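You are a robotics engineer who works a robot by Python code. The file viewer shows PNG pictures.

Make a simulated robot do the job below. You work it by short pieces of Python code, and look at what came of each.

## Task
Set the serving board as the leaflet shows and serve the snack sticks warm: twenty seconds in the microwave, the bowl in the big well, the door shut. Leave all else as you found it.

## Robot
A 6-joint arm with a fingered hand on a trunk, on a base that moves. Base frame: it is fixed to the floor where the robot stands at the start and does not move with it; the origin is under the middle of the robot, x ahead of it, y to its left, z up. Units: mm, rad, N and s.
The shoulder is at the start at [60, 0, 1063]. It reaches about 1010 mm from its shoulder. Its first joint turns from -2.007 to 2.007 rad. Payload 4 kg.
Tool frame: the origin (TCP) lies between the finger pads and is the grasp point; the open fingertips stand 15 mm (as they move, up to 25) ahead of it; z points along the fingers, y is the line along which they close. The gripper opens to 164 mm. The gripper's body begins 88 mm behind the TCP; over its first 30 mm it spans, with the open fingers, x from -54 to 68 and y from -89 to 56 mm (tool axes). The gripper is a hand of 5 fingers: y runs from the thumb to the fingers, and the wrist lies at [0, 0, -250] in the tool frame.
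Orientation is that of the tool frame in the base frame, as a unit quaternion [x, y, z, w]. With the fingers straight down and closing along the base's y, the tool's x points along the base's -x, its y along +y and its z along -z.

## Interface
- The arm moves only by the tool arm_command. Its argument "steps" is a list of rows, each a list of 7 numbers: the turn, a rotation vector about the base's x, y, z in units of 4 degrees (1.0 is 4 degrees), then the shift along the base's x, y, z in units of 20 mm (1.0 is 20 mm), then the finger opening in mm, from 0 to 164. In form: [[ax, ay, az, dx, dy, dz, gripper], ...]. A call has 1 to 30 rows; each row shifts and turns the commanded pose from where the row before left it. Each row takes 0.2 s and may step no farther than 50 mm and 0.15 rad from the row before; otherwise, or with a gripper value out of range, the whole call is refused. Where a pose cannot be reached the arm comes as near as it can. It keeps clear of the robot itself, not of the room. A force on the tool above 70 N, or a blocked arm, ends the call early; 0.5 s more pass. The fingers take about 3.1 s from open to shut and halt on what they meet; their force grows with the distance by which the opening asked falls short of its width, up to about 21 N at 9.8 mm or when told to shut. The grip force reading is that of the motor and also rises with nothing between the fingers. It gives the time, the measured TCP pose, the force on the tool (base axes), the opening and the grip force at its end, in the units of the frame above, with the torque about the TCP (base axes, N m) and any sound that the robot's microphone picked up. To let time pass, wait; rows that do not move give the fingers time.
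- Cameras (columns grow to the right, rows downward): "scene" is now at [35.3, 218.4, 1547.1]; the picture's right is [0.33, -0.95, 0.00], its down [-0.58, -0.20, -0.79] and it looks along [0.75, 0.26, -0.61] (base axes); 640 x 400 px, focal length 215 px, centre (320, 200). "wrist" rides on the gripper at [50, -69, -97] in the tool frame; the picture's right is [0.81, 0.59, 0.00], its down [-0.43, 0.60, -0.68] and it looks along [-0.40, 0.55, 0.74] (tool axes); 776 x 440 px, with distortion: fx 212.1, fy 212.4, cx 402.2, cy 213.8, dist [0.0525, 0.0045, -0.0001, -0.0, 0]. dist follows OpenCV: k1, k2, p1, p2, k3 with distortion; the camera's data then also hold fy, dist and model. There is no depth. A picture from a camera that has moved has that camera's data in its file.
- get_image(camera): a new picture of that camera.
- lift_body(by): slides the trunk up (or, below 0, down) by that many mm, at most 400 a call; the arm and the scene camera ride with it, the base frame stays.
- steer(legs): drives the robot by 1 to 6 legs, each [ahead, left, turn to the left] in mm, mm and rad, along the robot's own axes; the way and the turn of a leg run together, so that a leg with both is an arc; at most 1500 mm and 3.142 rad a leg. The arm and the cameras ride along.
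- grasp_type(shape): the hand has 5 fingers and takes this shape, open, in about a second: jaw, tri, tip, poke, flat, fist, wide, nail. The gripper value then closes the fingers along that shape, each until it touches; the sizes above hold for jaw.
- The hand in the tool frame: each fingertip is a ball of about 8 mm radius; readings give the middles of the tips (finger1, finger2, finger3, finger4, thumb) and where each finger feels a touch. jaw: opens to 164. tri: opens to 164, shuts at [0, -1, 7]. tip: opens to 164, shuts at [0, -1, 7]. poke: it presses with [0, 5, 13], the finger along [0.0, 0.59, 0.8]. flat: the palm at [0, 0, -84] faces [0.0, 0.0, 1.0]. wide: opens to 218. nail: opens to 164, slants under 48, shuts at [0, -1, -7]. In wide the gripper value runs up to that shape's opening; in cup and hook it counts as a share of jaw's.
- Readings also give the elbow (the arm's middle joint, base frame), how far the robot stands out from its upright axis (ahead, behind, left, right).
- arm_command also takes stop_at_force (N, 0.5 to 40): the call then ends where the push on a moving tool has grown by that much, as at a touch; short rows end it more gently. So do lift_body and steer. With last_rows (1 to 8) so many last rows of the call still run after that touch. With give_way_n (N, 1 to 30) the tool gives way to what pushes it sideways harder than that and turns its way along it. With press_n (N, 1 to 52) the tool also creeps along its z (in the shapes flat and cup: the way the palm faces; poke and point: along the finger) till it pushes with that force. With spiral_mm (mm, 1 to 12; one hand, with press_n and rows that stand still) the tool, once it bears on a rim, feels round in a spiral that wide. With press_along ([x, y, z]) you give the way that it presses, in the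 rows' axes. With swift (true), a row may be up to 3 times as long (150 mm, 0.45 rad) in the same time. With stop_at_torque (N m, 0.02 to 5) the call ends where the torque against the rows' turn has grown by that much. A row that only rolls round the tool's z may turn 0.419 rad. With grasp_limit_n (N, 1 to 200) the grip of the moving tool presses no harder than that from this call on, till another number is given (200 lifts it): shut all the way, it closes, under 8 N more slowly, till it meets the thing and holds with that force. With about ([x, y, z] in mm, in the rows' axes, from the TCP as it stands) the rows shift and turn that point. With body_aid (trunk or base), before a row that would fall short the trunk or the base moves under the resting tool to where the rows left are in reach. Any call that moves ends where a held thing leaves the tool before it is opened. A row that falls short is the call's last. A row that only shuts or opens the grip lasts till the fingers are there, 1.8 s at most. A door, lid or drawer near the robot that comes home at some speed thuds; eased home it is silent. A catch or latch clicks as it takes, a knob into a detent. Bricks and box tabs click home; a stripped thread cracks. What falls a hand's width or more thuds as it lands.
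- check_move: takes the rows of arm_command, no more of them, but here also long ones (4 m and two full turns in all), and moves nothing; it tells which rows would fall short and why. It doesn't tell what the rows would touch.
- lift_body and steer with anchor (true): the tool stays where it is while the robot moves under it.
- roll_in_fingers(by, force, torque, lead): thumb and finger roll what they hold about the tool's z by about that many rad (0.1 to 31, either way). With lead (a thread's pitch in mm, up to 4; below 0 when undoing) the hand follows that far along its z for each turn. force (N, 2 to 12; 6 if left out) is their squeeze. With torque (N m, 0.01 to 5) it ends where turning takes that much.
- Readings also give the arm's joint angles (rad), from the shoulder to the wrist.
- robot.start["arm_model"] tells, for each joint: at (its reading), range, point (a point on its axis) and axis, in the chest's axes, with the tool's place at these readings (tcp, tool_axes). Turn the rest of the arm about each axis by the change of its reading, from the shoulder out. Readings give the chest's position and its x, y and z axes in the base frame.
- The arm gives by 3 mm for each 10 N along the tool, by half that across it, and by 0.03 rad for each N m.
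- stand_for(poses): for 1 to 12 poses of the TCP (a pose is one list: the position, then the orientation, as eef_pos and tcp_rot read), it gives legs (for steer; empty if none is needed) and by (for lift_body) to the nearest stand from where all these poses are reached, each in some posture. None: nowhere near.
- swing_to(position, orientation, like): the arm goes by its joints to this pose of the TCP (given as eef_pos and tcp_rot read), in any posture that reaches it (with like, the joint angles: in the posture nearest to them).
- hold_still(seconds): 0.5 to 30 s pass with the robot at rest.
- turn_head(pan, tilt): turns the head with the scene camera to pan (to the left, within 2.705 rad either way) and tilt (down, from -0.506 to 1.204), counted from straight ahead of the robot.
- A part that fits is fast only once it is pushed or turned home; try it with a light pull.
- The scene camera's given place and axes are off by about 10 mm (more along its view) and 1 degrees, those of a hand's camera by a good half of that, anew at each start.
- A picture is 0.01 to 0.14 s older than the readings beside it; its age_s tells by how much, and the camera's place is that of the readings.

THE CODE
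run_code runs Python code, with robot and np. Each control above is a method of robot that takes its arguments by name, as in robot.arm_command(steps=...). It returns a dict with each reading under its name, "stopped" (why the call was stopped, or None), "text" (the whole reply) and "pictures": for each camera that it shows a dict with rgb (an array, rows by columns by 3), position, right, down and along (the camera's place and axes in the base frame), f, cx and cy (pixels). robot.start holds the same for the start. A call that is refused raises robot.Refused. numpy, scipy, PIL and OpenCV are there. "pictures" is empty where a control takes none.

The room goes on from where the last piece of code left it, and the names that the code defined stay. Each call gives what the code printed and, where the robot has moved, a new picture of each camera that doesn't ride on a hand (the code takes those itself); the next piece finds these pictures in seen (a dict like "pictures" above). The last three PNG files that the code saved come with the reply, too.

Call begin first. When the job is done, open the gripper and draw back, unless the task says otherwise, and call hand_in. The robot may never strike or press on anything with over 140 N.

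Request:
begin()

```text
The code runs in /workdir/runs/start0.
clock: 0.0
eef_pos: [588.3, -108.7, 1118.6]
tcp_rot: [0.0, 1.0, -0.002, 0.004]
wrist_force: [-0.4, 0.5, 0.4]
ft_torque: [0.03, -0.01, -0.01]
finger_gap: 164.1
grip_force: 0.0
shape: jaw
fingertips: [[85.0, -28.0, 6.4], [52.9, 73.0, 7.2], [-53.0, 72.8, 7.4], [-85.2, -28.4, 7.4], [0.0, -90.3, 7.5]]
joint angles: [0.204, 0.267, 0.0, 1.457, 0.0, 1.41, -1.775]
elbow: [188.4, -26.2, 1394.4]
trunk travel left (down, up): [-591.0, 399.0]
robot x, y, heading: [-1.5, -2.1, -0.0]
stands out: [685.0, 330.0, 315.0, 316.0]
chest position: [1.7, -0.9, 1063.3]
chest axes: [[1.0, 0.0, -0.0013], [0.0, 1.0, -0.0005], [0.0013, 0.0005, 1.0]]
head pan, tilt: [0.332, 0.653]
at 0 s; pictures: scene
```

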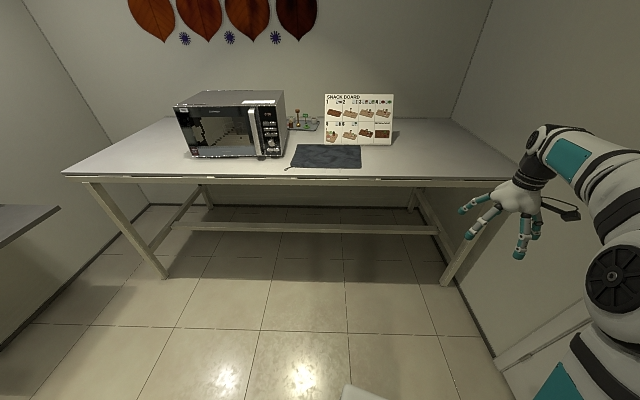

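```python
from PIL import Image
import cv2
print({k:v for k,v in robot.start.items() if k not in ('pictures','text')})
def save(p,name,scale=2,crop=None):
    a=p['rgb']
    if crop: a=a[crop[1]:crop[3],crop[0]:crop[2]]
    Image.fromarray(cv2.resize(np.asarray(a),None,fx=scale,fy=scale,interpolation=cv2.INTER_CUBIC)).save(name)
r=robot.get_image(camera='scene'); p0=r['pictures']['scene']
print({k:v for k,v in p0.items() if k!='rgb'})
save(p0,'a.png',4,(150,70,420,190))
robot.turn_head(pan=1.4,tilt=0.6)
p1=robot.get_image(camera='scene')['pictures']['scene']; save(p1,'b.png')
robot.turn_head(pan=-0.9,tilt=0.6)
p2=robot.get_image(camera='scene')['pictures']['scene']; save(p2,'c.png')
```

```text
{'stopped': None, 'clock': 0.0, 'eef_pos': [588.3, -108.7, 1118.6], 'tcp_rot': [0.0, 1.0, -0.002, 0.004], 'wrist_force': [-0.4, 0.5, 0.4], 'ft_torque': [0.03, -0.01, -0.01], 'finger_gap': 164.1, 'grip_force': 0.0, 'shape': 'jaw', 'fingertips': [[85.0, -28.0, 6.4], [52.9, 73.0, 7.2], [-53.0, 72.8, 7.4], [-85.2, -28.4, 7.4], [0.0, -90.3, 7.5]], 'joint angles': [0.204, 0.267, 0.0, 1.457, 0.0, 1.41, -1.775], 'elbow': [188.4, -26.2, 1394.4], 'trunk travel left (down, up)': [-591.0, 399.0], 'robot x, y, heading': [-1.5, -2.1, -0.0], 'stands out': [685.0, 330.0, 315.0, 316.0], 'chest position': [1.7, -0.9, 1063.3], 'chest axes': [[1.0, 0.0, -0.0013], [0.0, 1.0, -0.0005], [0.0013, 0.0005, 1.0]], 'head pan, tilt': [0.332, 0.653], 'arm_model': {'at': [0.20351, 0.26651, 0.0, 1.457, 0.0, 1.4097, -1.77448], 'range': [[-1.95477, 1.95477], [-0.31416, 2.70526], [0.0, 0.0], [0.03491, 2.56563], [-2.86234, 2.86234], [-1.41372, 1.41372], [-3.00197, 3.00197]], 'point': [[58.7, -0.5, -99.6], [58.6, -0.6, 0.4], [85.7, -6.2, 102.5], [185.9, -27.1, 330.6], [316.9, -54.2, 349.6], [583.1, -109.1, 308.1], [583.7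, -109.1, 238.1]], 'axis': [[0.0013, 0.0005, -1.0], [0.2022, 0.9794, 0.0008], [0.0, 0.0, 0.0], [0.2022, 0.9794, 0.0008], [0.9681, -0.1997, -0.151], [0.2022, 0.9794, 0.0008], [0.0095, -0.0012, -1.0]], 'slides': [False, False, False, False, False, False, False], 'tcp': [585.4, -109.4, 58.1], 'tool_axes': [[-1.0, 0.0, -0.0095], [0.0, 1.0, -0.0012], [0.0095, -0.0012, -1.0]]}}
{'position': array([  35.3,  218.4, 1547.1]), 'right': array([ 3.260e-01, -9.454e-01,  1.000e-04]), 'down': array([-0.5759, -0.1987, -0.793 ]), 'along': array([ 0.7497,  0.2585, -0.6092]), 'f': 214.7, 'cx': 320.0, 'cy': 200.0, 'age_s': 0.031}
at 4 s; pictures: scene, a.png, b.png, c.png
```

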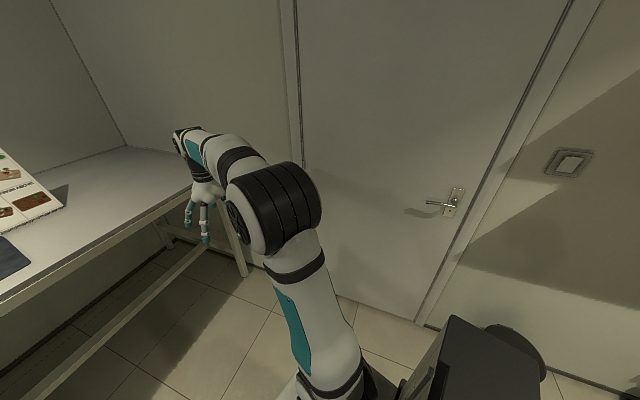

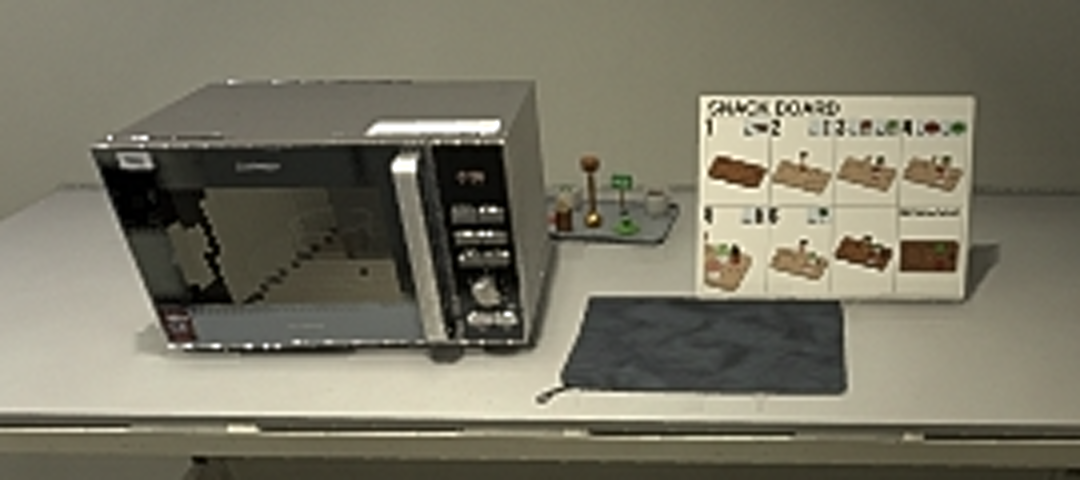

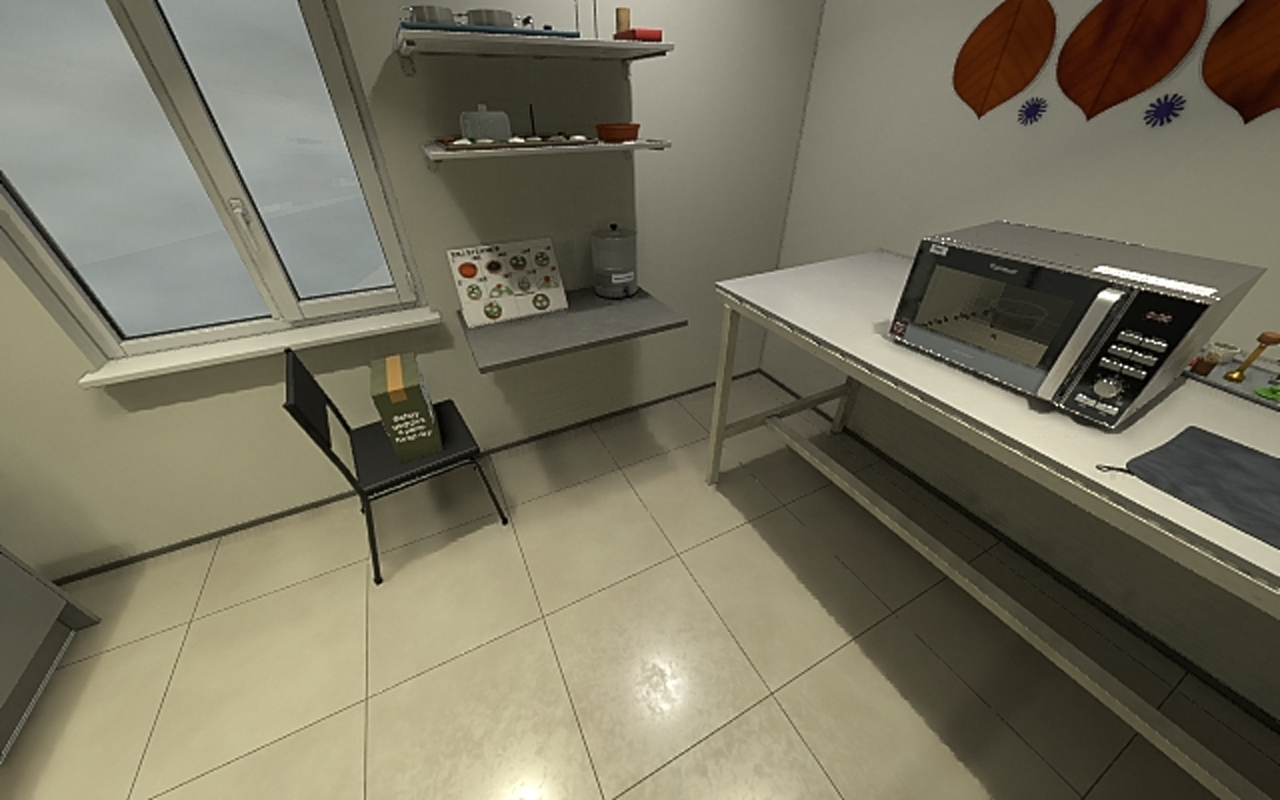

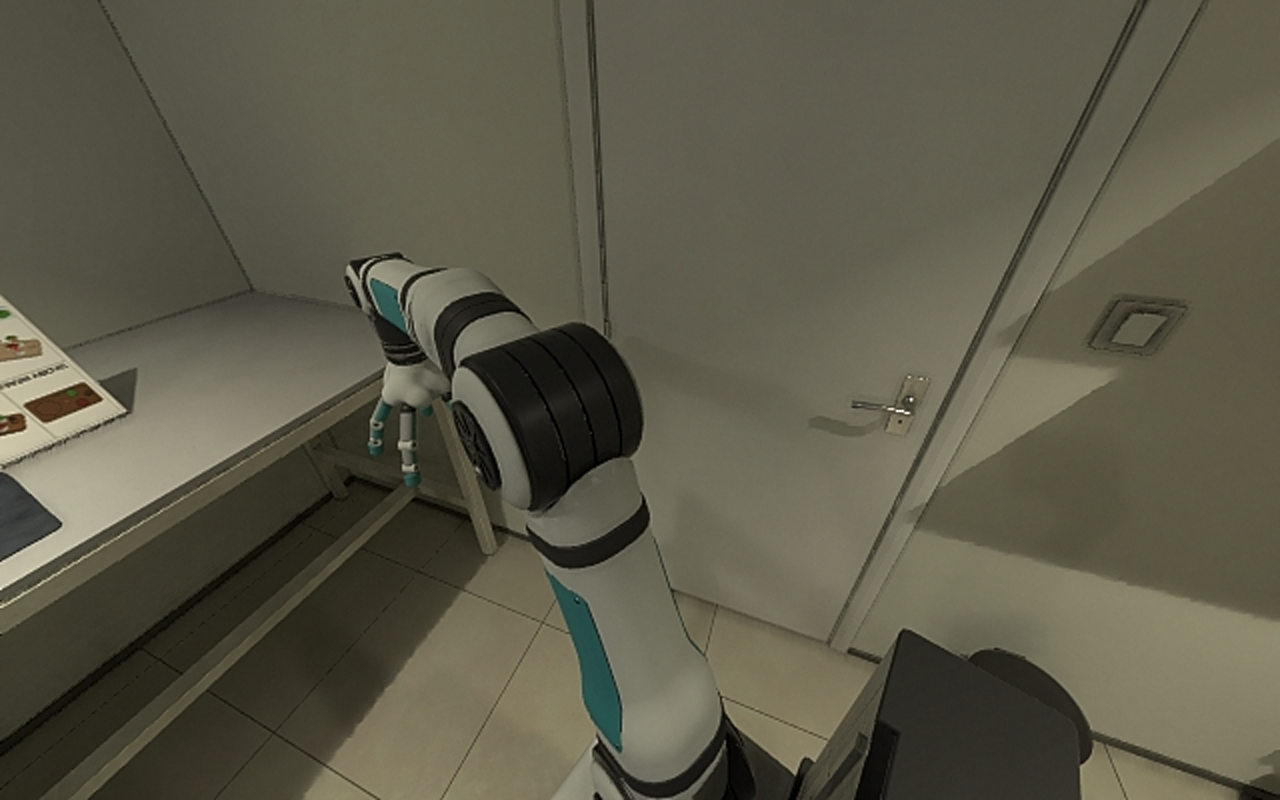

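```python
from scipy.spatial.transform import Rotation as Rot
np.set_printoptions(precision=3,suppress=True)
WK=np.array([[212.1,0,402.2],[0,212.4,213.8],[0,0,1]]); WD=np.array([0.0525,0.0045,-0.0001,0,0])
def iswrist(p): return p['rgb'].shape[1]==776
def camR(p): return np.array([p['right'],p['down'],p['along']]).T
def ray(p,u,v):
    if iswrist(p):
        x,y=cv2.undistortPointsIter(np.array([[[u,v]]],float),WK,WD,None,None,(3,100,1e-9))[0,0]
    else: x,y=(u-p['cx'])/p['f'],(v-p['cy'])/p['f']
    d=camR(p)@np.array([x,y,1]); return np.array(p['position'],float),d/np.linalg.norm(d)
def onz(p,u,v,z):
    o,d=ray(p,u,v); return o+d*(z-o[2])/d[2]
def onplane(p,u,v,P,n):
    o,d=ray(p,u,v); return o+d*((np.array(P)-o)@n)/(d@n)
def proj(p,X):
    X=np.atleast_2d(np.array(X,float)); c=(X-p['position'])@camR(p)
    x=c[:,0]/c[:,2]; y=c[:,1]/c[:,2]
    if iswrist(p):
        r2=x*x+y*y; k=1+WD[0]*r2+WD[1]*r2*r2
        return np.c_[402.2+212.1*x*k,213.8+212.4*y*k]
    return np.c_[p['cx']+p['f']*x,p['cy']+p['f']*y]
def tri(obs):
    A=np.zeros((3,3));b=np.zeros(3); rs=[]
    for p,u,v in obs:
        o,d=ray(p,u,v); M=np.eye(3)-np.outer(d,d); A+=M;b+=M@o; rs.append((o,M))
    X=np.linalg.solve(A,b); return X,[round(float(np.linalg.norm(M@(X-o))),1) for o,M in rs]
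print(onz(p0,165,278,0),onz(p0,443,285,0),onz(p0,152,204,0), onz(p0,345,392,300))
for z in (750,800,850,900):
    print(z,onz(p0,62,172,z),onz(p0,500,177,z),onz(p0,165,118,z),onz(p0,450,118,z))
print(tri([(p0,62,172),(p1,358,142)]))
```

```text
[ 561.349 1716.305    0.   ] [1222.682 -387.939    0.   ] [1234.896 2684.036    0.   ] [293.215 190.707 300.   ]
750 [ 717.629 2456.511  750.   ] [1684.816 -561.444  750.   ] [1945.565 2863.863  750.   ] [3072.652 -401.141  750.   ]
800 [ 674.829 2316.12   800.   ] [1581.346 -512.526  800.   ] [1825.739 2697.92   800.   ] [2882.127 -362.279  800.   ]
850 [ 632.028 2175.729  850.   ] [1477.877 -463.609  850.   ] [1705.914 2531.977  850.   ] [2691.602 -323.417  850.   ]
900 [ 589.227 2035.338  900.   ] [1374.407 -414.691  900.   ] [1586.088 2366.034  900.   ] [2501.077 -284.555  900.   ]
(array([ 562.387, 1945.796,  938.146]), [6.0, 6.0])
at 4 s; pictures: none, as the robot has not moved
```

```python
TH=0.305
N=np.array([np.cos(TH),np.sin(TH),0]); L=np.array([-np.sin(TH),np.cos(TH),0]); Z=np.array([0,0,1.])
def T(X): X=np.array(X,float); return np.array([X@N,X@L,X[2]])
def B(t): return t[0]*N+t[1]*L+t[2]*Z
for nm,uv in dict(matFL=(290,167),matFR=(361,168),matBL=(297,144),matBR=(360,145),leafL=(325,144),leafR=(391,145),mwL=(192,158),mwR=(283,158),trayFR=(316,131),trayBR=(320,121),e1=(62,172),e2=(500,177),e3=(300,174),back=(450,118)).items():
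    print(nm,T(onz(p0,*uv,930)))
```

```text
matFL [1216.819  404.977  930.   ]
matFR [1216.168  -12.159  930.   ]
matBL [1554.181  401.476  930.   ]
matBR [1548.806  -46.292  930.   ]
leafL [1559.64   201.533  930.   ]
leafR [1554.796 -265.676  930.   ]
mwL [1316.418 1041.115  930.   ]
mwR [1332.117  465.386  930.   ]
trayFR [1819.752  276.777  930.   ]
trayBR [2076.092  251.27   930.   ]
e1 [1123.44  1691.825  930.   ]
e2 [1136.042 -761.638  930.   ]
e3 [1138.164  337.897  930.   ]
back [2198.158 -965.909  930.   ]
at 4 s; pictures: none, as the robot has not moved
```

```python
def show(r,keys=('clock','stopped','eef_pos','tcp_rot','wrist_force','finger_gap','grip_force','robot x, y, heading','joint angles')):
    print({k:r.get(k) for k in keys})
    if 'eef_pos' in r: print(' T',T(r['eef_pos']))
r=robot.lift_body(by=250); show(r)
def goto(tx,ty,hd=None,r=None,**kw):
    if hd is None: hd=TH
    r=robot.hold_still(seconds=0.5)
    x,y,h=r['robot x, y, heading']
    tgt=B([tx,ty,0]); d=tgt[:2]-[x,y]
    a=d@[np.cos(h),np.sin(h)]; l=d@[-np.sin(h),np.cos(h)]
    legs=[]
    if abs(hd-h)>0.01:
        legs.append([0,0,hd-h]); a=d@[np.cos(hd),np.sin(hd)]; l=d@[-np.sin(hd),np.cos(hd)]
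    legs.append([a,l,0])
    return robot.steer(legs=[[float(v) for v in g] for g in legs],**kw)
r=goto(550,50); show(r); print(r['text'])
robot.turn_head(pan=0,tilt=0.7)
p3=robot.get_image(camera='scene')['pictures']['scene']; save(p3,'a.png',2)
w=robot.get_image(camera='wrist')['pictures']['wrist']; save(w,'b.png',1.5)
print({k:v for k,v in w.items() if k!='rgb'})
```

```text
{'clock': 7.8, 'stopped': None, 'eef_pos': [588.5, -108.4, 1369.9], 'tcp_rot': [0.0, 1.0, -0.002, 0.002], 'wrist_force': [-0.4, 0.0, -0.4], 'finger_gap': 164.1, 'grip_force': 0.1, 'robot x, y, heading': [-1.5, -2.1, -0.0], 'joint angles': [0.202, 0.267, 0.0, 1.452, 0.0, 1.415, -1.773]}
 T [ 528.787 -280.12  1369.9  ]
{'clock': 13.8, 'stopped': None, 'eef_pos': [1104.2, 289.2, 1368.6], 'tcp_rot': [-0.152, 0.988, -0.001, 0.002], 'wrist_force': [0.5, -0.7, -0.2], 'finger_gap': 164.1, 'grip_force': 0.1, 'robot x, y, heading': [510.1, 219.1, 0.31], 'joint angles': [0.202, 0.267, 0.0, 1.45, 0.0, 1.417, -1.773]}
 T [1140.083  -55.731 1368.6  ]
clock: 13.8
eef_pos: [1104.2, 289.2, 1368.6]
tcp_rot: [-0.152, 0.988, -0.001, 0.002]
wrist_force: [0.5, -0.7, -0.2]
ft_torque: [0.0, 0.03, -0.02]
finger_gap: 164.1
grip_force: 0.1
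shape: jaw
fingertips: [[85.0, -28.0, 6.4], [52.9, 73.0, 7.2], [-53.0, 72.8, 7.4], [-85.2, -28.4, 7.4], [0.0, -90.3, 7.5]]
joint angles: [0.202, 0.267, 0.0, 1.45, 0.0, 1.417, -1.773]
elbow: [697.3, 246.5, 1640.9]
trunk travel left (down, up): [-839.0, 151.0]
robot x, y, heading: [510.1, 219.1, 0.31]
stands out: [686.0, 345.0, 314.0, 312.0]
chest position: [511.9, 215.8, 1311.5]
chest axes: [[0.9539, 0.3002, -0.0016], [-0.3002, 0.9539, -0.0005], [0.0014, 0.0009, 1.0]]
head pan, tilt: [-0.901, 0.599]
{'position': array([1076.9,  208.1, 1466.1]), 'right': array([-0.948,  0.317, -0.008]), 'down': array([0.228, 0.699, 0.678]), 'along': array([ 0.221,  0.641, -0.735]), 'f': 212.1, 'cx': 402.2, 'cy': 213.8, 'fy': 212.4, 'dist': array([ 0.052,  0.004, -0.   , -0.   ,  0.   ]), 'model': 'radial', 'age_s': 0.047}
at 15 s; pictures: scene, a.png, b.png
```

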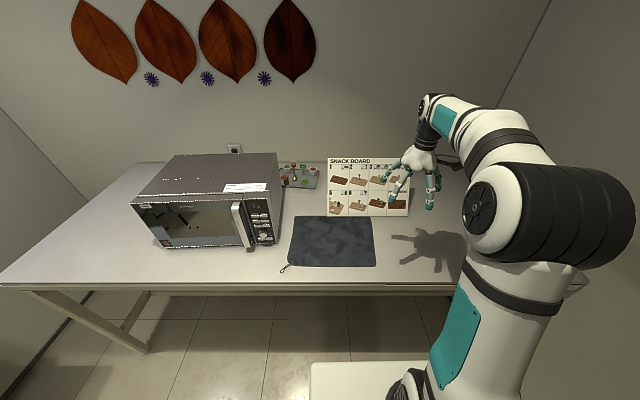

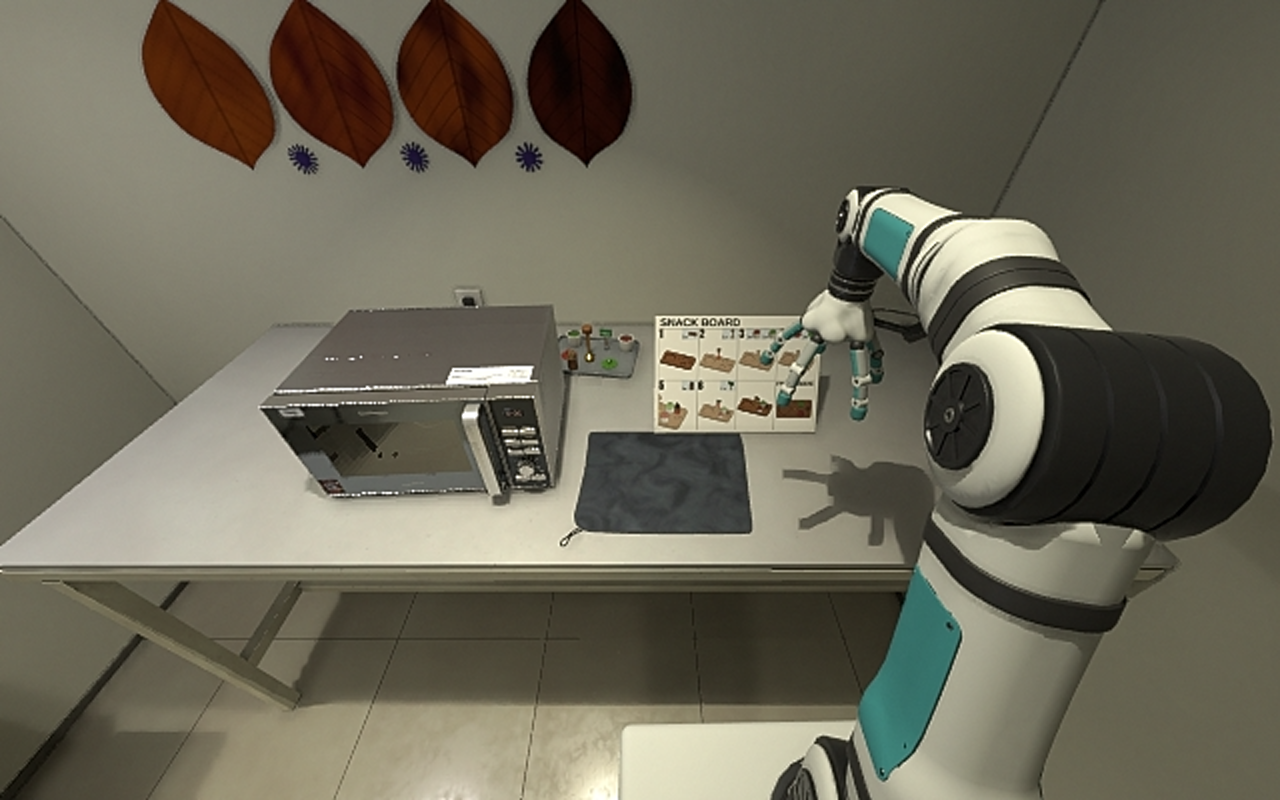

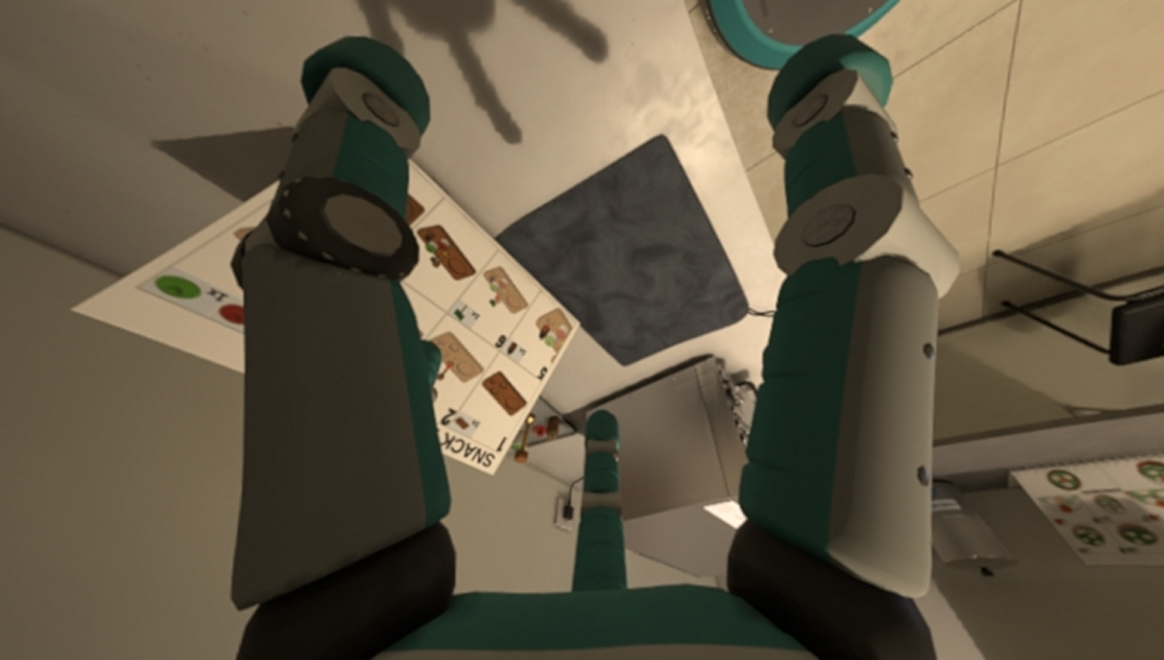

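```python
pairs=dict(matFR=((361,168),(375.5,266)),matBL=((297,144),(295,216.5)),matFL=((290,167),(287,264)),leafTL=((325,93.5),(327.5,158)),leafBR=((391,145),(407.5,216)),leafBL=((324.5,144),(327.5,216)),mwTFL=((173,106),(130.5,203)),mwTFR=((277,103),(268,195)),mwTBR=((283.5,90),(276.5,152.5)),trayFR=((316,131),(315,188)),gold=((297.5,110.5),(293.5,164.5)))
for k,(a,b) in pairs.items():
    X,e=tri([(p0,*a),(p3,*b)]); print(k,T(X),e)
save(p3,'a.png',6,(260,140,420,230))
```

```text
matFR [1100.699    7.01   994.422] [2.6, 2.6]
matBL [1392.501  373.65   998.65 ] [5.1, 5.1]
matFL [1116.701  383.008  985.261] [3.4, 3.4]
leafTL [1530.891  203.389 1265.383] [2.7, 2.7]
leafBR [1395.064 -217.854  998.887] [3.2, 3.2]
leafBL [1394.753  201.327  999.988] [3.0, 3.0]
mwTFL [1188.586  940.756 1271.164] [3.4, 3.4]
mwTFR [1221.088  436.918 1281.798] [2.7, 2.7]
mwTBR [1569.419  460.619 1275.552] [4.2, 4.2]
trayFR [1651.019  268.636  990.547] [0.4, 0.4]
gold [1725.211  401.669 1113.01 ] [3.4, 3.4]
at 15 s; pictures: a.png
```

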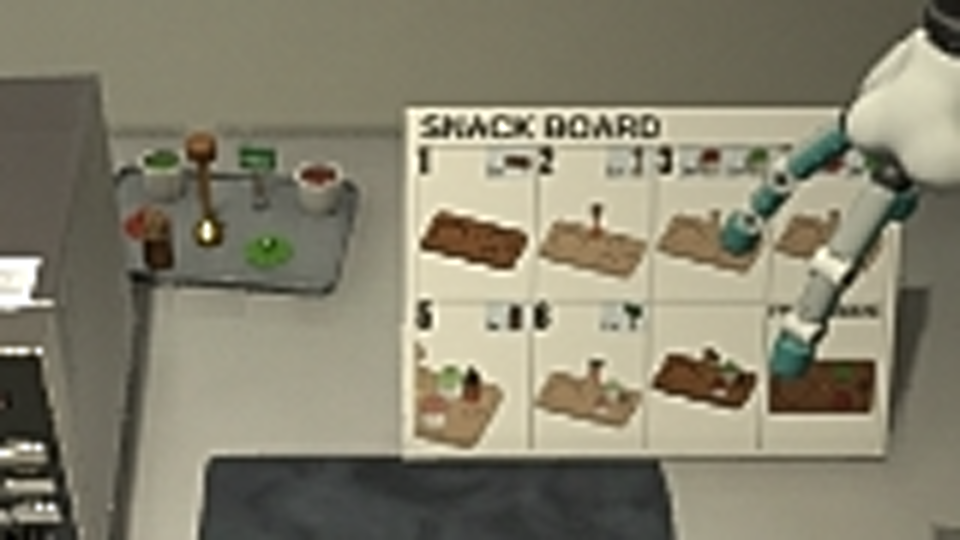

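```python
from scipy.optimize import least_squares
AM=robot.start['arm_model']; IDX=[0,1,3,4,5,6]
AT=np.array(AM['at']); RNG=np.array(AM['range']); PT=np.array(AM['point']); AX=np.array(AM['axis'])
R0=np.array(AM['tool_axes']).T
def fk_chest(q):
    R=np.eye(3); t=np.zeros(3); pts={}
    for i in IDX:
        pts[i]=R@PT[i]+t
        Ri=Rot.from_rotvec(AX[i]/np.linalg.norm(AX[i])*(q[i]-AT[i])).as_matrix()
        t=t+R@(PT[i]-Ri@PT[i]); R=R@Ri
    return R@np.array(AM['tcp'])+t, R@R0, pts
S={}
def upd(r):
    if 'eef_pos' in r:
        S['r']=r; S['p']=np.array(r['eef_pos'],float); S['R']=Rot.from_quat(r['tcp_rot']).as_matrix(); S['q']=np.array(r['joint angles'])
        S['cp']=np.array(r['chest position']); S['cR']=np.array(r['chest axes']).T
    return r
r=upd(robot.hold_still(seconds=0.5))
p,R,pts=fk_chest(S['q']); print(S['cp']+S['cR']@p,S['p'],S['cR']@R,S['R'])
def ik(P,R,q0=None,cp=None,cR=None):
    cp=S['cp'] if cp is None else cp; cR=S['cR'] if cR is None else cR
    Pc=cR.T@(P-cp); Rc=cR.T@R
    q0=np.array(S['q'] if q0 is None else q0,float)
    def f(x):
        q=np.zeros(7); q[IDX]=x; p,Rr,_=fk_chest(q)
        return np.r_[p-Pc,300*Rot.from_matrix(Rr@Rc.T).as_rotvec()]
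    lo,hi=RNG[IDX,0],RNG[IDX,1]
    s=least_squares(f,np.clip(q0[IDX],lo+1e-3,hi-1e-3),bounds=(lo,hi),max_nfev=60)
    q=np.zeros(7); q[IDX]=s.x
    return q,float(np.linalg.norm(s.fun))
for sh in ('flat','fist','tip'):
    robot.grasp_type(shape=sh)
    w=robot.get_image(camera='wrist')['pictures']['wrist']; save(w,sh+'.png',1)
```

```text
[1102.899  288.047 1370.599] [1103.8  289.1 1368.9] [[-0.954 -0.3    0.008]
 [-0.3    0.954  0.001]
 [-0.007 -0.002 -1.   ]] [[-0.954 -0.301  0.004]
 [-0.301  0.954 -0.001]
 [-0.004 -0.003 -1.   ]]
at 19 s; pictures: scene, flat.png, fist.png, tip.png
```

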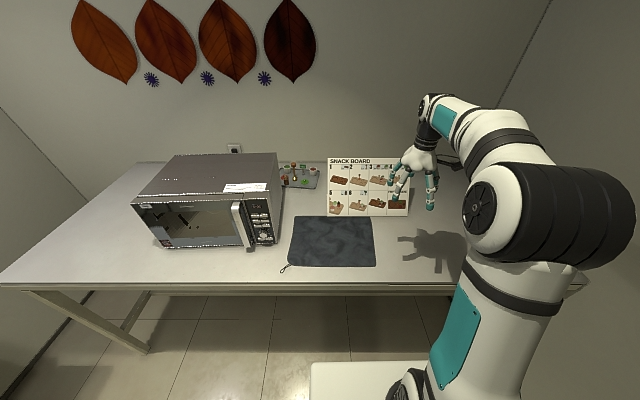

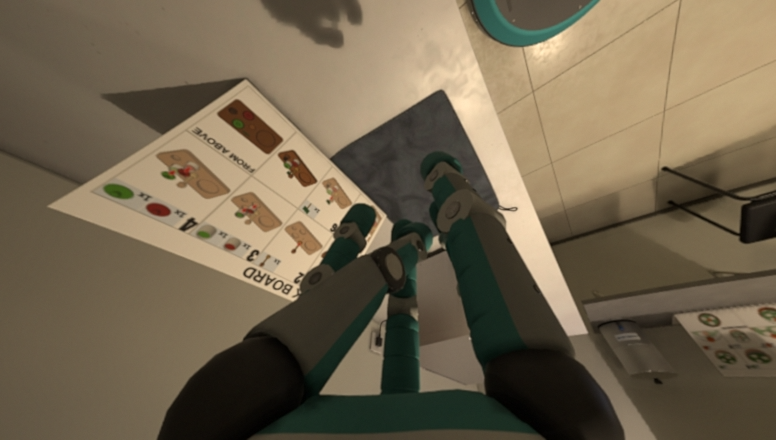

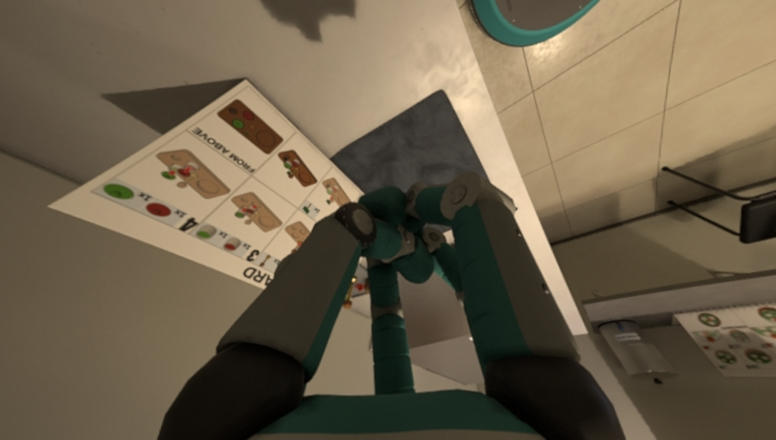

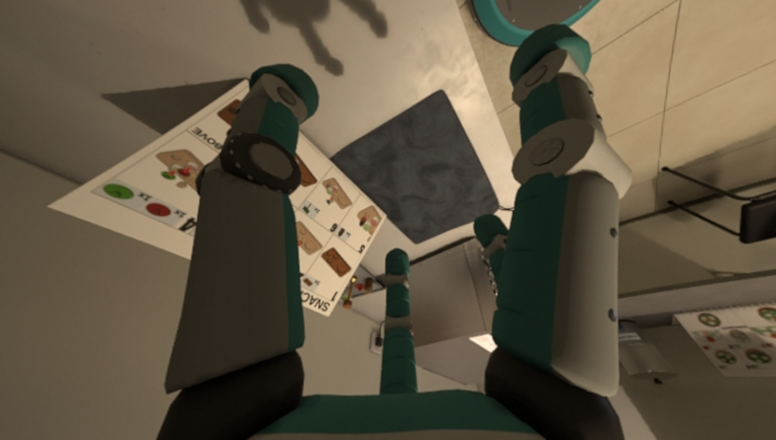

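```python
CPOS=np.array([50,-69,-97.])
w=robot.get_image(camera='wrist')['pictures']['wrist']; upd(robot.hold_still(seconds=0.5))
CR=S['R'].T@camR(w); CPOS=S['R'].T@(w['position']-S['p']); print(CR,CPOS)
U,_,Vt=np.linalg.svd(CR); CR=U@Vt
def unit(v): v=np.array(v,float); return v/np.linalg.norm(v)
def lookpose(cam,tgt,right=None,off=0.42):
    # cam,tgt base frame ; target appears 'off' rad above the picture's centre
    d=unit(tgt-cam); right=-L if right is None else right
    rt=unit(right-d*(right@d)); dn=np.cross(d,rt)
    al=d*np.cos(off)+dn*np.sin(off); dn2=np.cross(al,rt)
    R=np.array([rt,dn2,al]).T@CR.T
    return cam-R@CPOS,R
def quat(R): return [float(v) for v in Rot.from_matrix(R).as_quat()]
def fl(v): return [float(x) for x in v]
def swing(P,R,like=None):
    kw={} if like is None else dict(like=fl(like))
    return upd(robot.swing_to(position=fl(P),orientation=quat(R),**kw))
S['g']=164
def rows_to(P,R=None,g=None,step=30,rstep=0.1,P0=None,R0_=None):
    P0=S['p'] if P0 is None else P0; Ra=S['R'] if R0_ is None else R0_
    R=Ra if R is None else R; g=S['g'] if g is None else g
    d=np.array(P,float)-P0; rv=Rot.from_matrix(R@Ra.T).as_rotvec()
    n=max(1,int(np.ceil(np.linalg.norm(d)/step)),int(np.ceil(np.linalg.norm(rv)/rstep)))
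    return [fl(list(rv/n/np.radians(4))+list(d/n/20)+[g])]*n
def move(P,R=None,g=None,step=30,rstep=0.1,**kw):
    rows=rows_to(P,R,g,step,rstep)
    if g is not None: S['g']=g
    for i in range(0,len(rows),30):
        r=upd(robot.arm_command(steps=rows[i:i+30],**kw))
        if r['stopped']: print('STOPPED',r['stopped']); break
    return r
def wimg(name=None,scale=1.5,crop=None):
    w=robot.get_image(camera='wrist')['pictures']['wrist']
    if name: save(w,name,scale,crop)
    return w
def simg(name=None,scale=2,crop=None):
    w=robot.get_image(camera='scene')['pictures']['scene']
    if name: save(w,name,scale,crop)
    return w
def shape(s):
    r=upd(robot.grasp_type(shape=s)); S['g']=218 if s=='wide' else 164; return r
shape('fist')
LC=B([1463,-8,1132]); LN=B([-0.89,0,0.456])
P,R=lookpose(LC+LN*270,LC)
print(T(P),T(R[:,2]),ik(P,R),ik(P,R,[0,0.3,0,1.9,0,-0.5,0]))
print(robot.check_move(steps=rows_to(P,R))['text'])
```

```text
[[ 0.809 -0.43  -0.4  ]
 [ 0.588  0.596  0.547]
 [ 0.003 -0.678  0.735]] [ 49.553 -69.45  -97.102]
[1306.108   -9.04  1156.379] [ 0.989 -0.003 -0.148] (array([-0.032,  0.7  ,  0.   ,  2.025, -2.862,  0.994, -0.775]), 65.24720326832173) (array([ 0.133,  0.717,  0.   ,  2.033, -0.149, -1.034,  2.57 ]), 3.52990456138565e-13)
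would fall short: row 22, 23, 24, 25 (row 22: joint 4 at its end (1 is at the shoulder); short by 10.0 mm and 0.087 rad; another posture of the arm reaches the last pose; with body_aid the robot looks for a place from which the rows are in reach)
fingertips at the last pose, as now bent (base frame): [[1246.0, 378.0, 1154.0], [1233.0, 389.0, 1159.0], [1233.0, 399.0, 1171.0], [1227.0, 369.0, 1180.0], [1216.0, 359.0, 1145.0]]
at 21 s; pictures: scene
```

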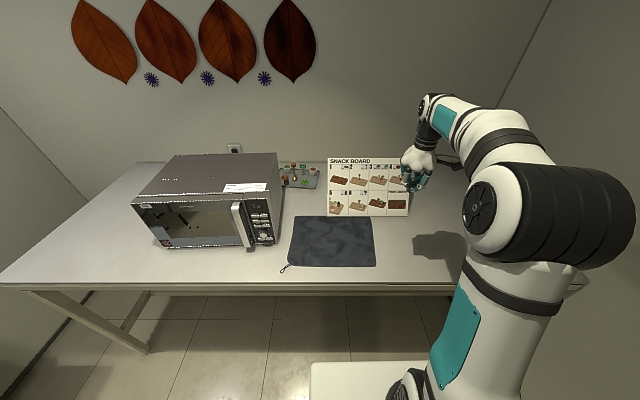

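```python
P,R=lookpose(LC+LN*260,LC,right=L,off=0.35)
print(T(P),T(R[:,2]),ik(P,R))
c=robot.check_move(steps=rows_to(P,R)); print(c['text'])
def rect(p,O,U,V,W,H,ppm=2.0,name=None):
    # rectified picture of plane: O + u*U + v*V
    us,vs=np.meshgrid(np.arange(int(W*ppm))/ppm,np.arange(int(H*ppm))/ppm)
    X=O+us.reshape(-1,1)*U+vs.reshape(-1,1)*V
    uv=proj(p,X).astype(np.float32)
    im=cv2.remap(np.asarray(p['rgb']),uv[:,0].reshape(us.shape),uv[:,1].reshape(us.shape),cv2.INTER_CUBIC)
    if name: Image.fromarray(im).save(name)
    return im
if 'fall short' not in c['text']:
    show(move(P,R))
    w1=wimg('a.png')
    LV=unit(B([1395-1531,0,1000-1265]))
    rect(w1,B([1531,203,1265])+L*20-LV*20,-L,LV,460,340,3,'b.png')
```

```text
[1359.449   -6.96  1231.552] [ 0.646  0.003 -0.763] (array([ 0.101,  0.558,  0.   ,  1.535,  0.199,  0.355, -0.892]), 5.224444211682795e-13)
every row is in reach
fingertips at the last pose, as now bent (base frame): [[1297.0, 407.0, 1238.0], [1293.0, 390.0, 1244.0], [1287.0, 378.0, 1234.0], [1265.0, 399.0, 1243.0], [1285.0, 412.0, 1273.0]]
{'clock': 24.3, 'stopped': None, 'eef_pos': [1295.4, 401.5, 1231.6], 'tcp_rot': [0.293, 0.893, 0.2, 0.278], 'wrist_force': [0.6, -0.2, 1.1], 'finger_gap': 0.0, 'grip_force': 0.2, 'robot x, y, heading': [510.1, 219.1, 0.31], 'joint angles': [0.103, 0.543, 0.0, 1.553, 0.194, 0.354, -0.892]}
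 T [1356.181   -6.03  1231.6  ]
at 24 s; pictures: scene, a.png, b.png
```

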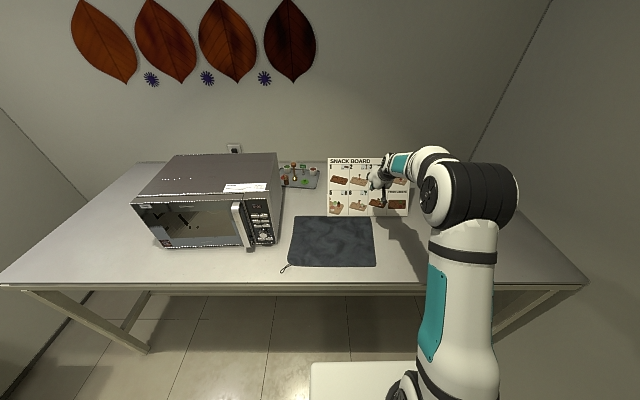

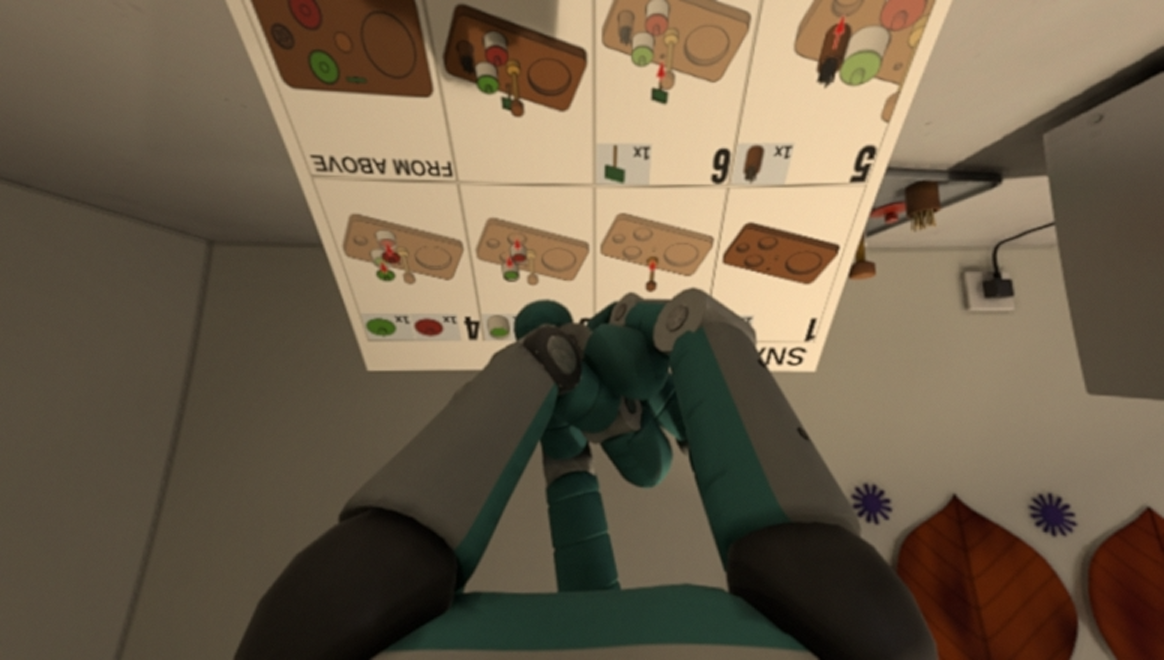

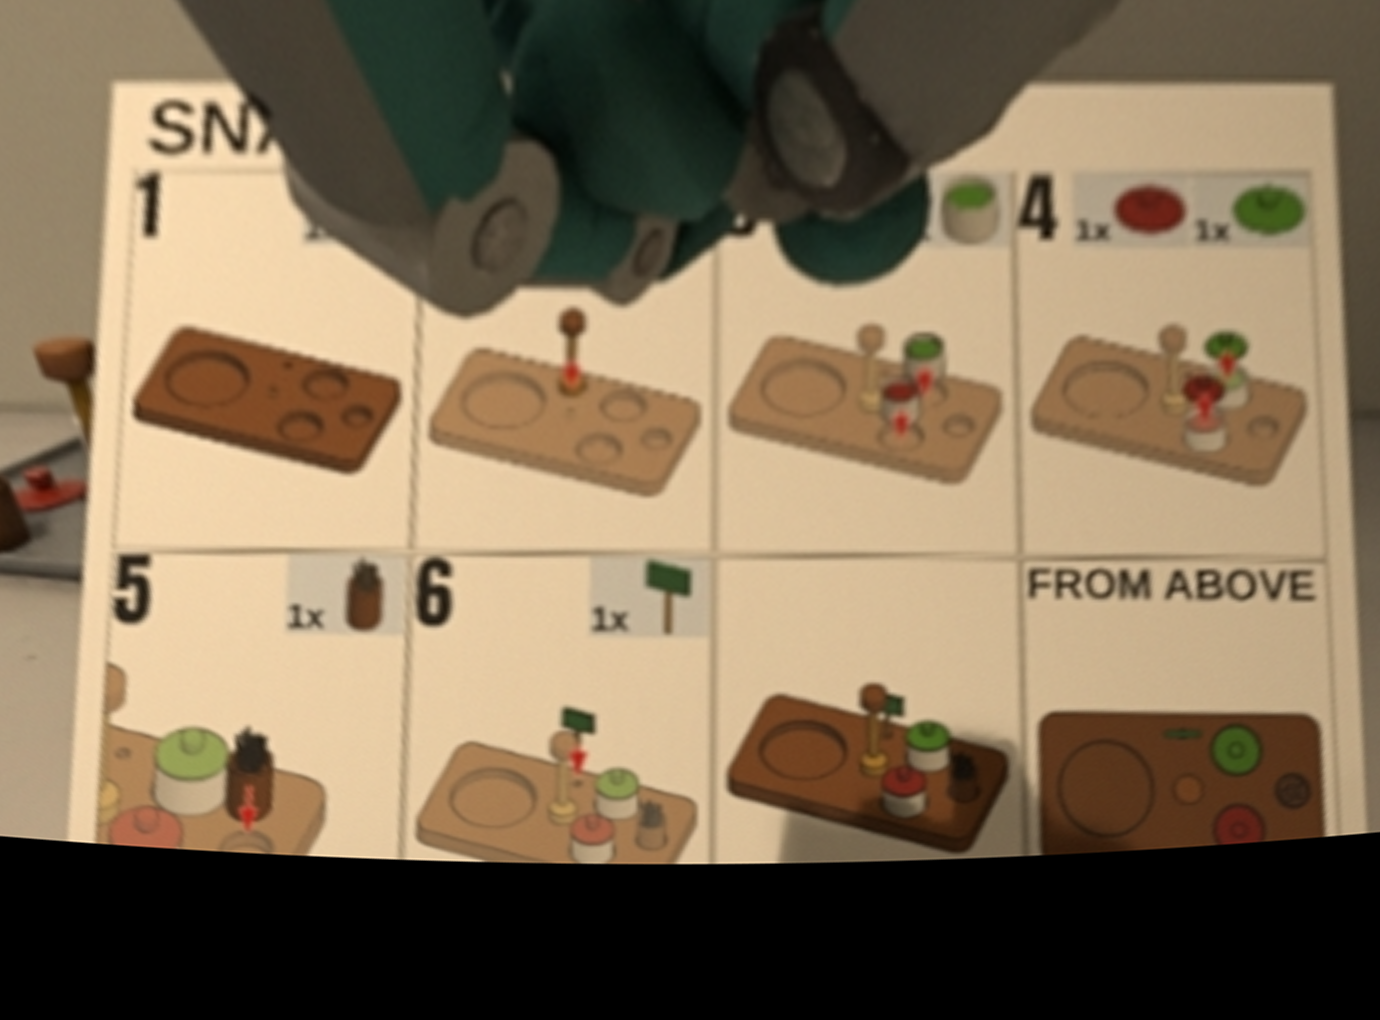

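```python
LO=B([1531,203,1265])
def lpt(u,v): return LO-L*u+LV*v
ims=[]
for nm,(u,v) in dict(a=(110,80),b=(310,80),c=(310,225)).items():
    tg=lpt(u,v)
    P,R=lookpose(tg+LN*185,tg,right=L,off=0.42)
    print(T(P),(P-LO)@LN,ik(P,R)[1])
    r=move(P,R)
    w=wimg(); rect(w,lpt(u-115,v-85),-L,LV,230,170,5,nm+'.png')
```

```text
[1458.688   94.04  1268.167] 65.80184885794054 3.758966388262046e-13
[1458.688 -105.96  1268.167] 65.80184885794053 2.659411413371517e-13
[1392.482 -105.96  1139.164] 65.89920980366131 3.716502591303269e-13
at 30 s; pictures: scene, a.png, b.png, c.png
```

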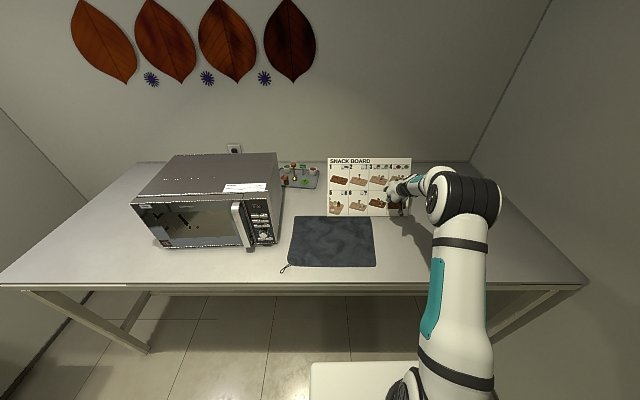

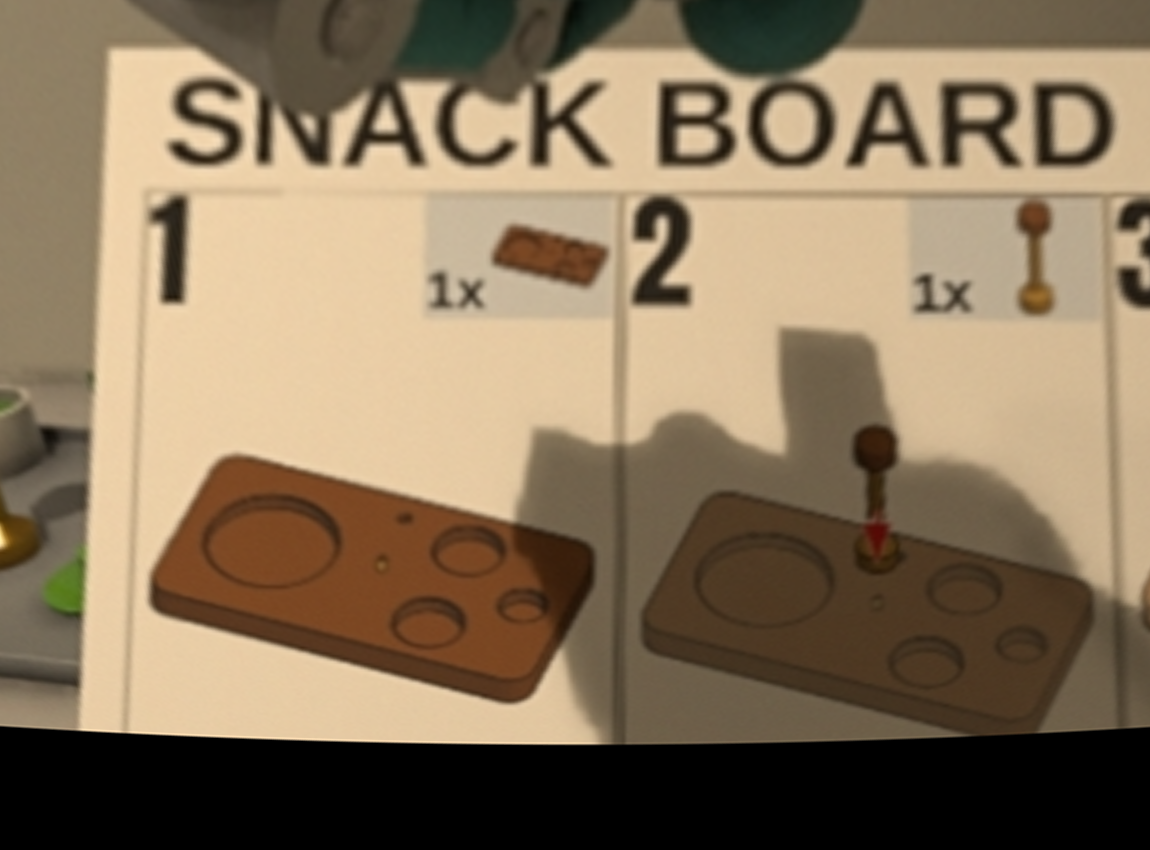

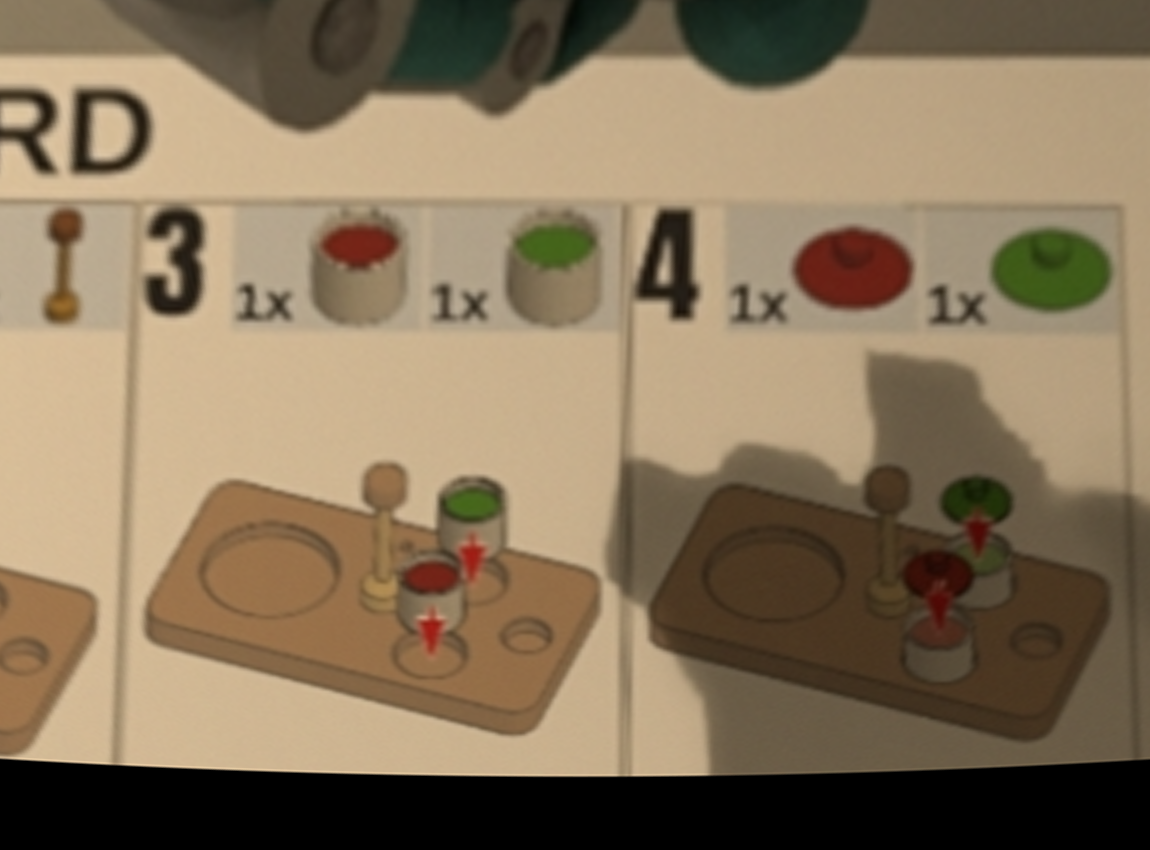

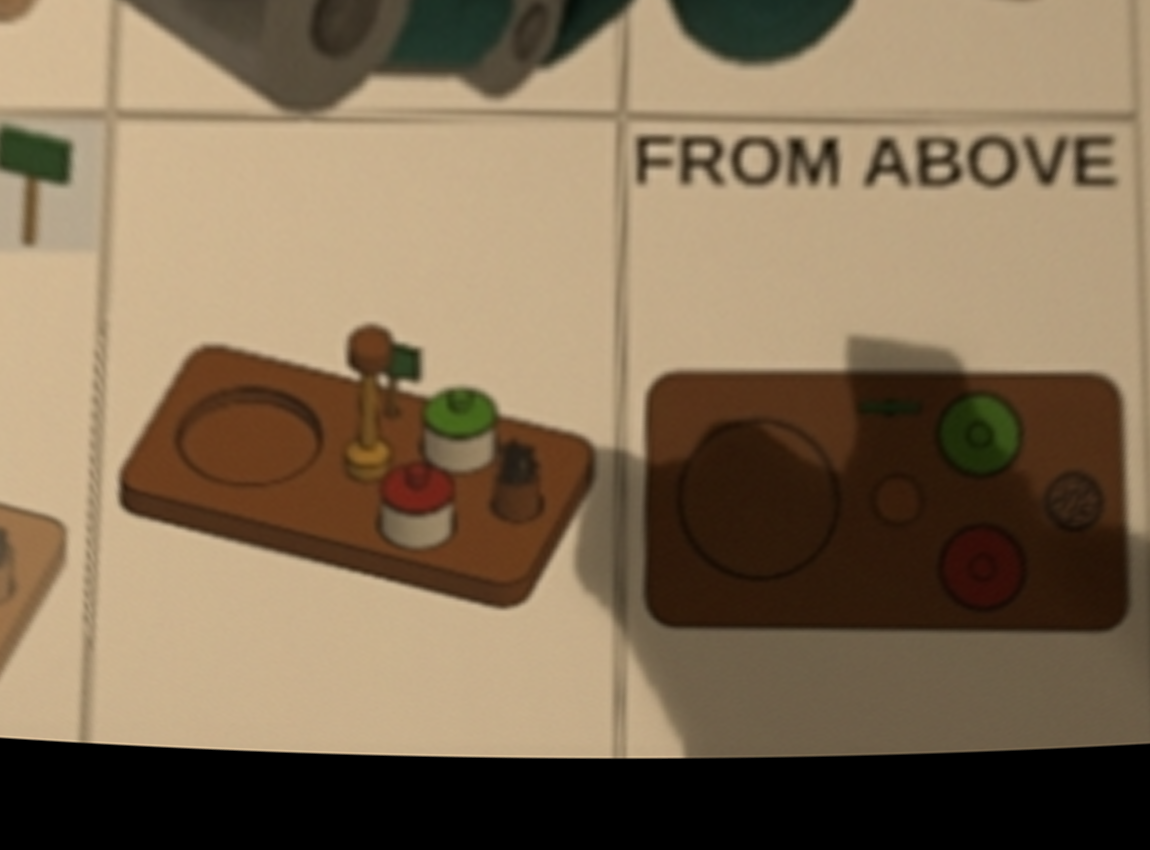

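```python
tg=lpt(110,225)
P,R=lookpose(tg+LN*185,tg,right=L,off=0.42); move(P,R)
w=wimg(); rect(w,lpt(-5,140),-L,LV,230,170,5,'a.png')
move(S['p']+B([-80,0,120]))
P,R=lookpose(B([1080,120,1230]),B([1250,190,1000]),right=L,off=0.42)
print(T(P),T(R[:,2]),ik(P,R))
c=robot.check_move(steps=rows_to(P,R)); print(c['text'])
if 'fall short' not in c['text']:
    show(move(P,R)); w=wimg('b.png')
simg('c.png',5,(250,190,420,290));
```

```text
[1188.79   149.361 1166.672] [ 0.29   0.229 -0.929] (array([-0.076,  0.383,  0.   ,  1.868,  0.372,  0.604, -0.943]), 2.5804506800970195e-13)
every row is in reach
fingertips at the last pose, as now bent (base frame): [[1094.0, 491.0, 1175.0], [1085.0, 485.0, 1186.0], [1077.0, 473.0, 1190.0], [1066.0, 498.0, 1217.0], [1093.0, 509.0, 1239.0]]
{'clock': 36.2, 'stopped': None, 'eef_pos': [1089.4, 499.6, 1163.4], 'tcp_rot': [0.254, 0.949, 0.177, 0.065], 'wrist_force': [0.1, -0.2, 0.1], 'finger_gap': 0.0, 'grip_force': 0.0, 'robot x, y, heading': [510.2, 219.1, 0.31], 'joint angles': [-0.077, 0.379, 0.0, 1.878, 0.37, 0.593, -0.944]}
 T [1189.147  149.403 1163.4  ]
at 36 s; pictures: scene, a.png, b.png, c.png
```

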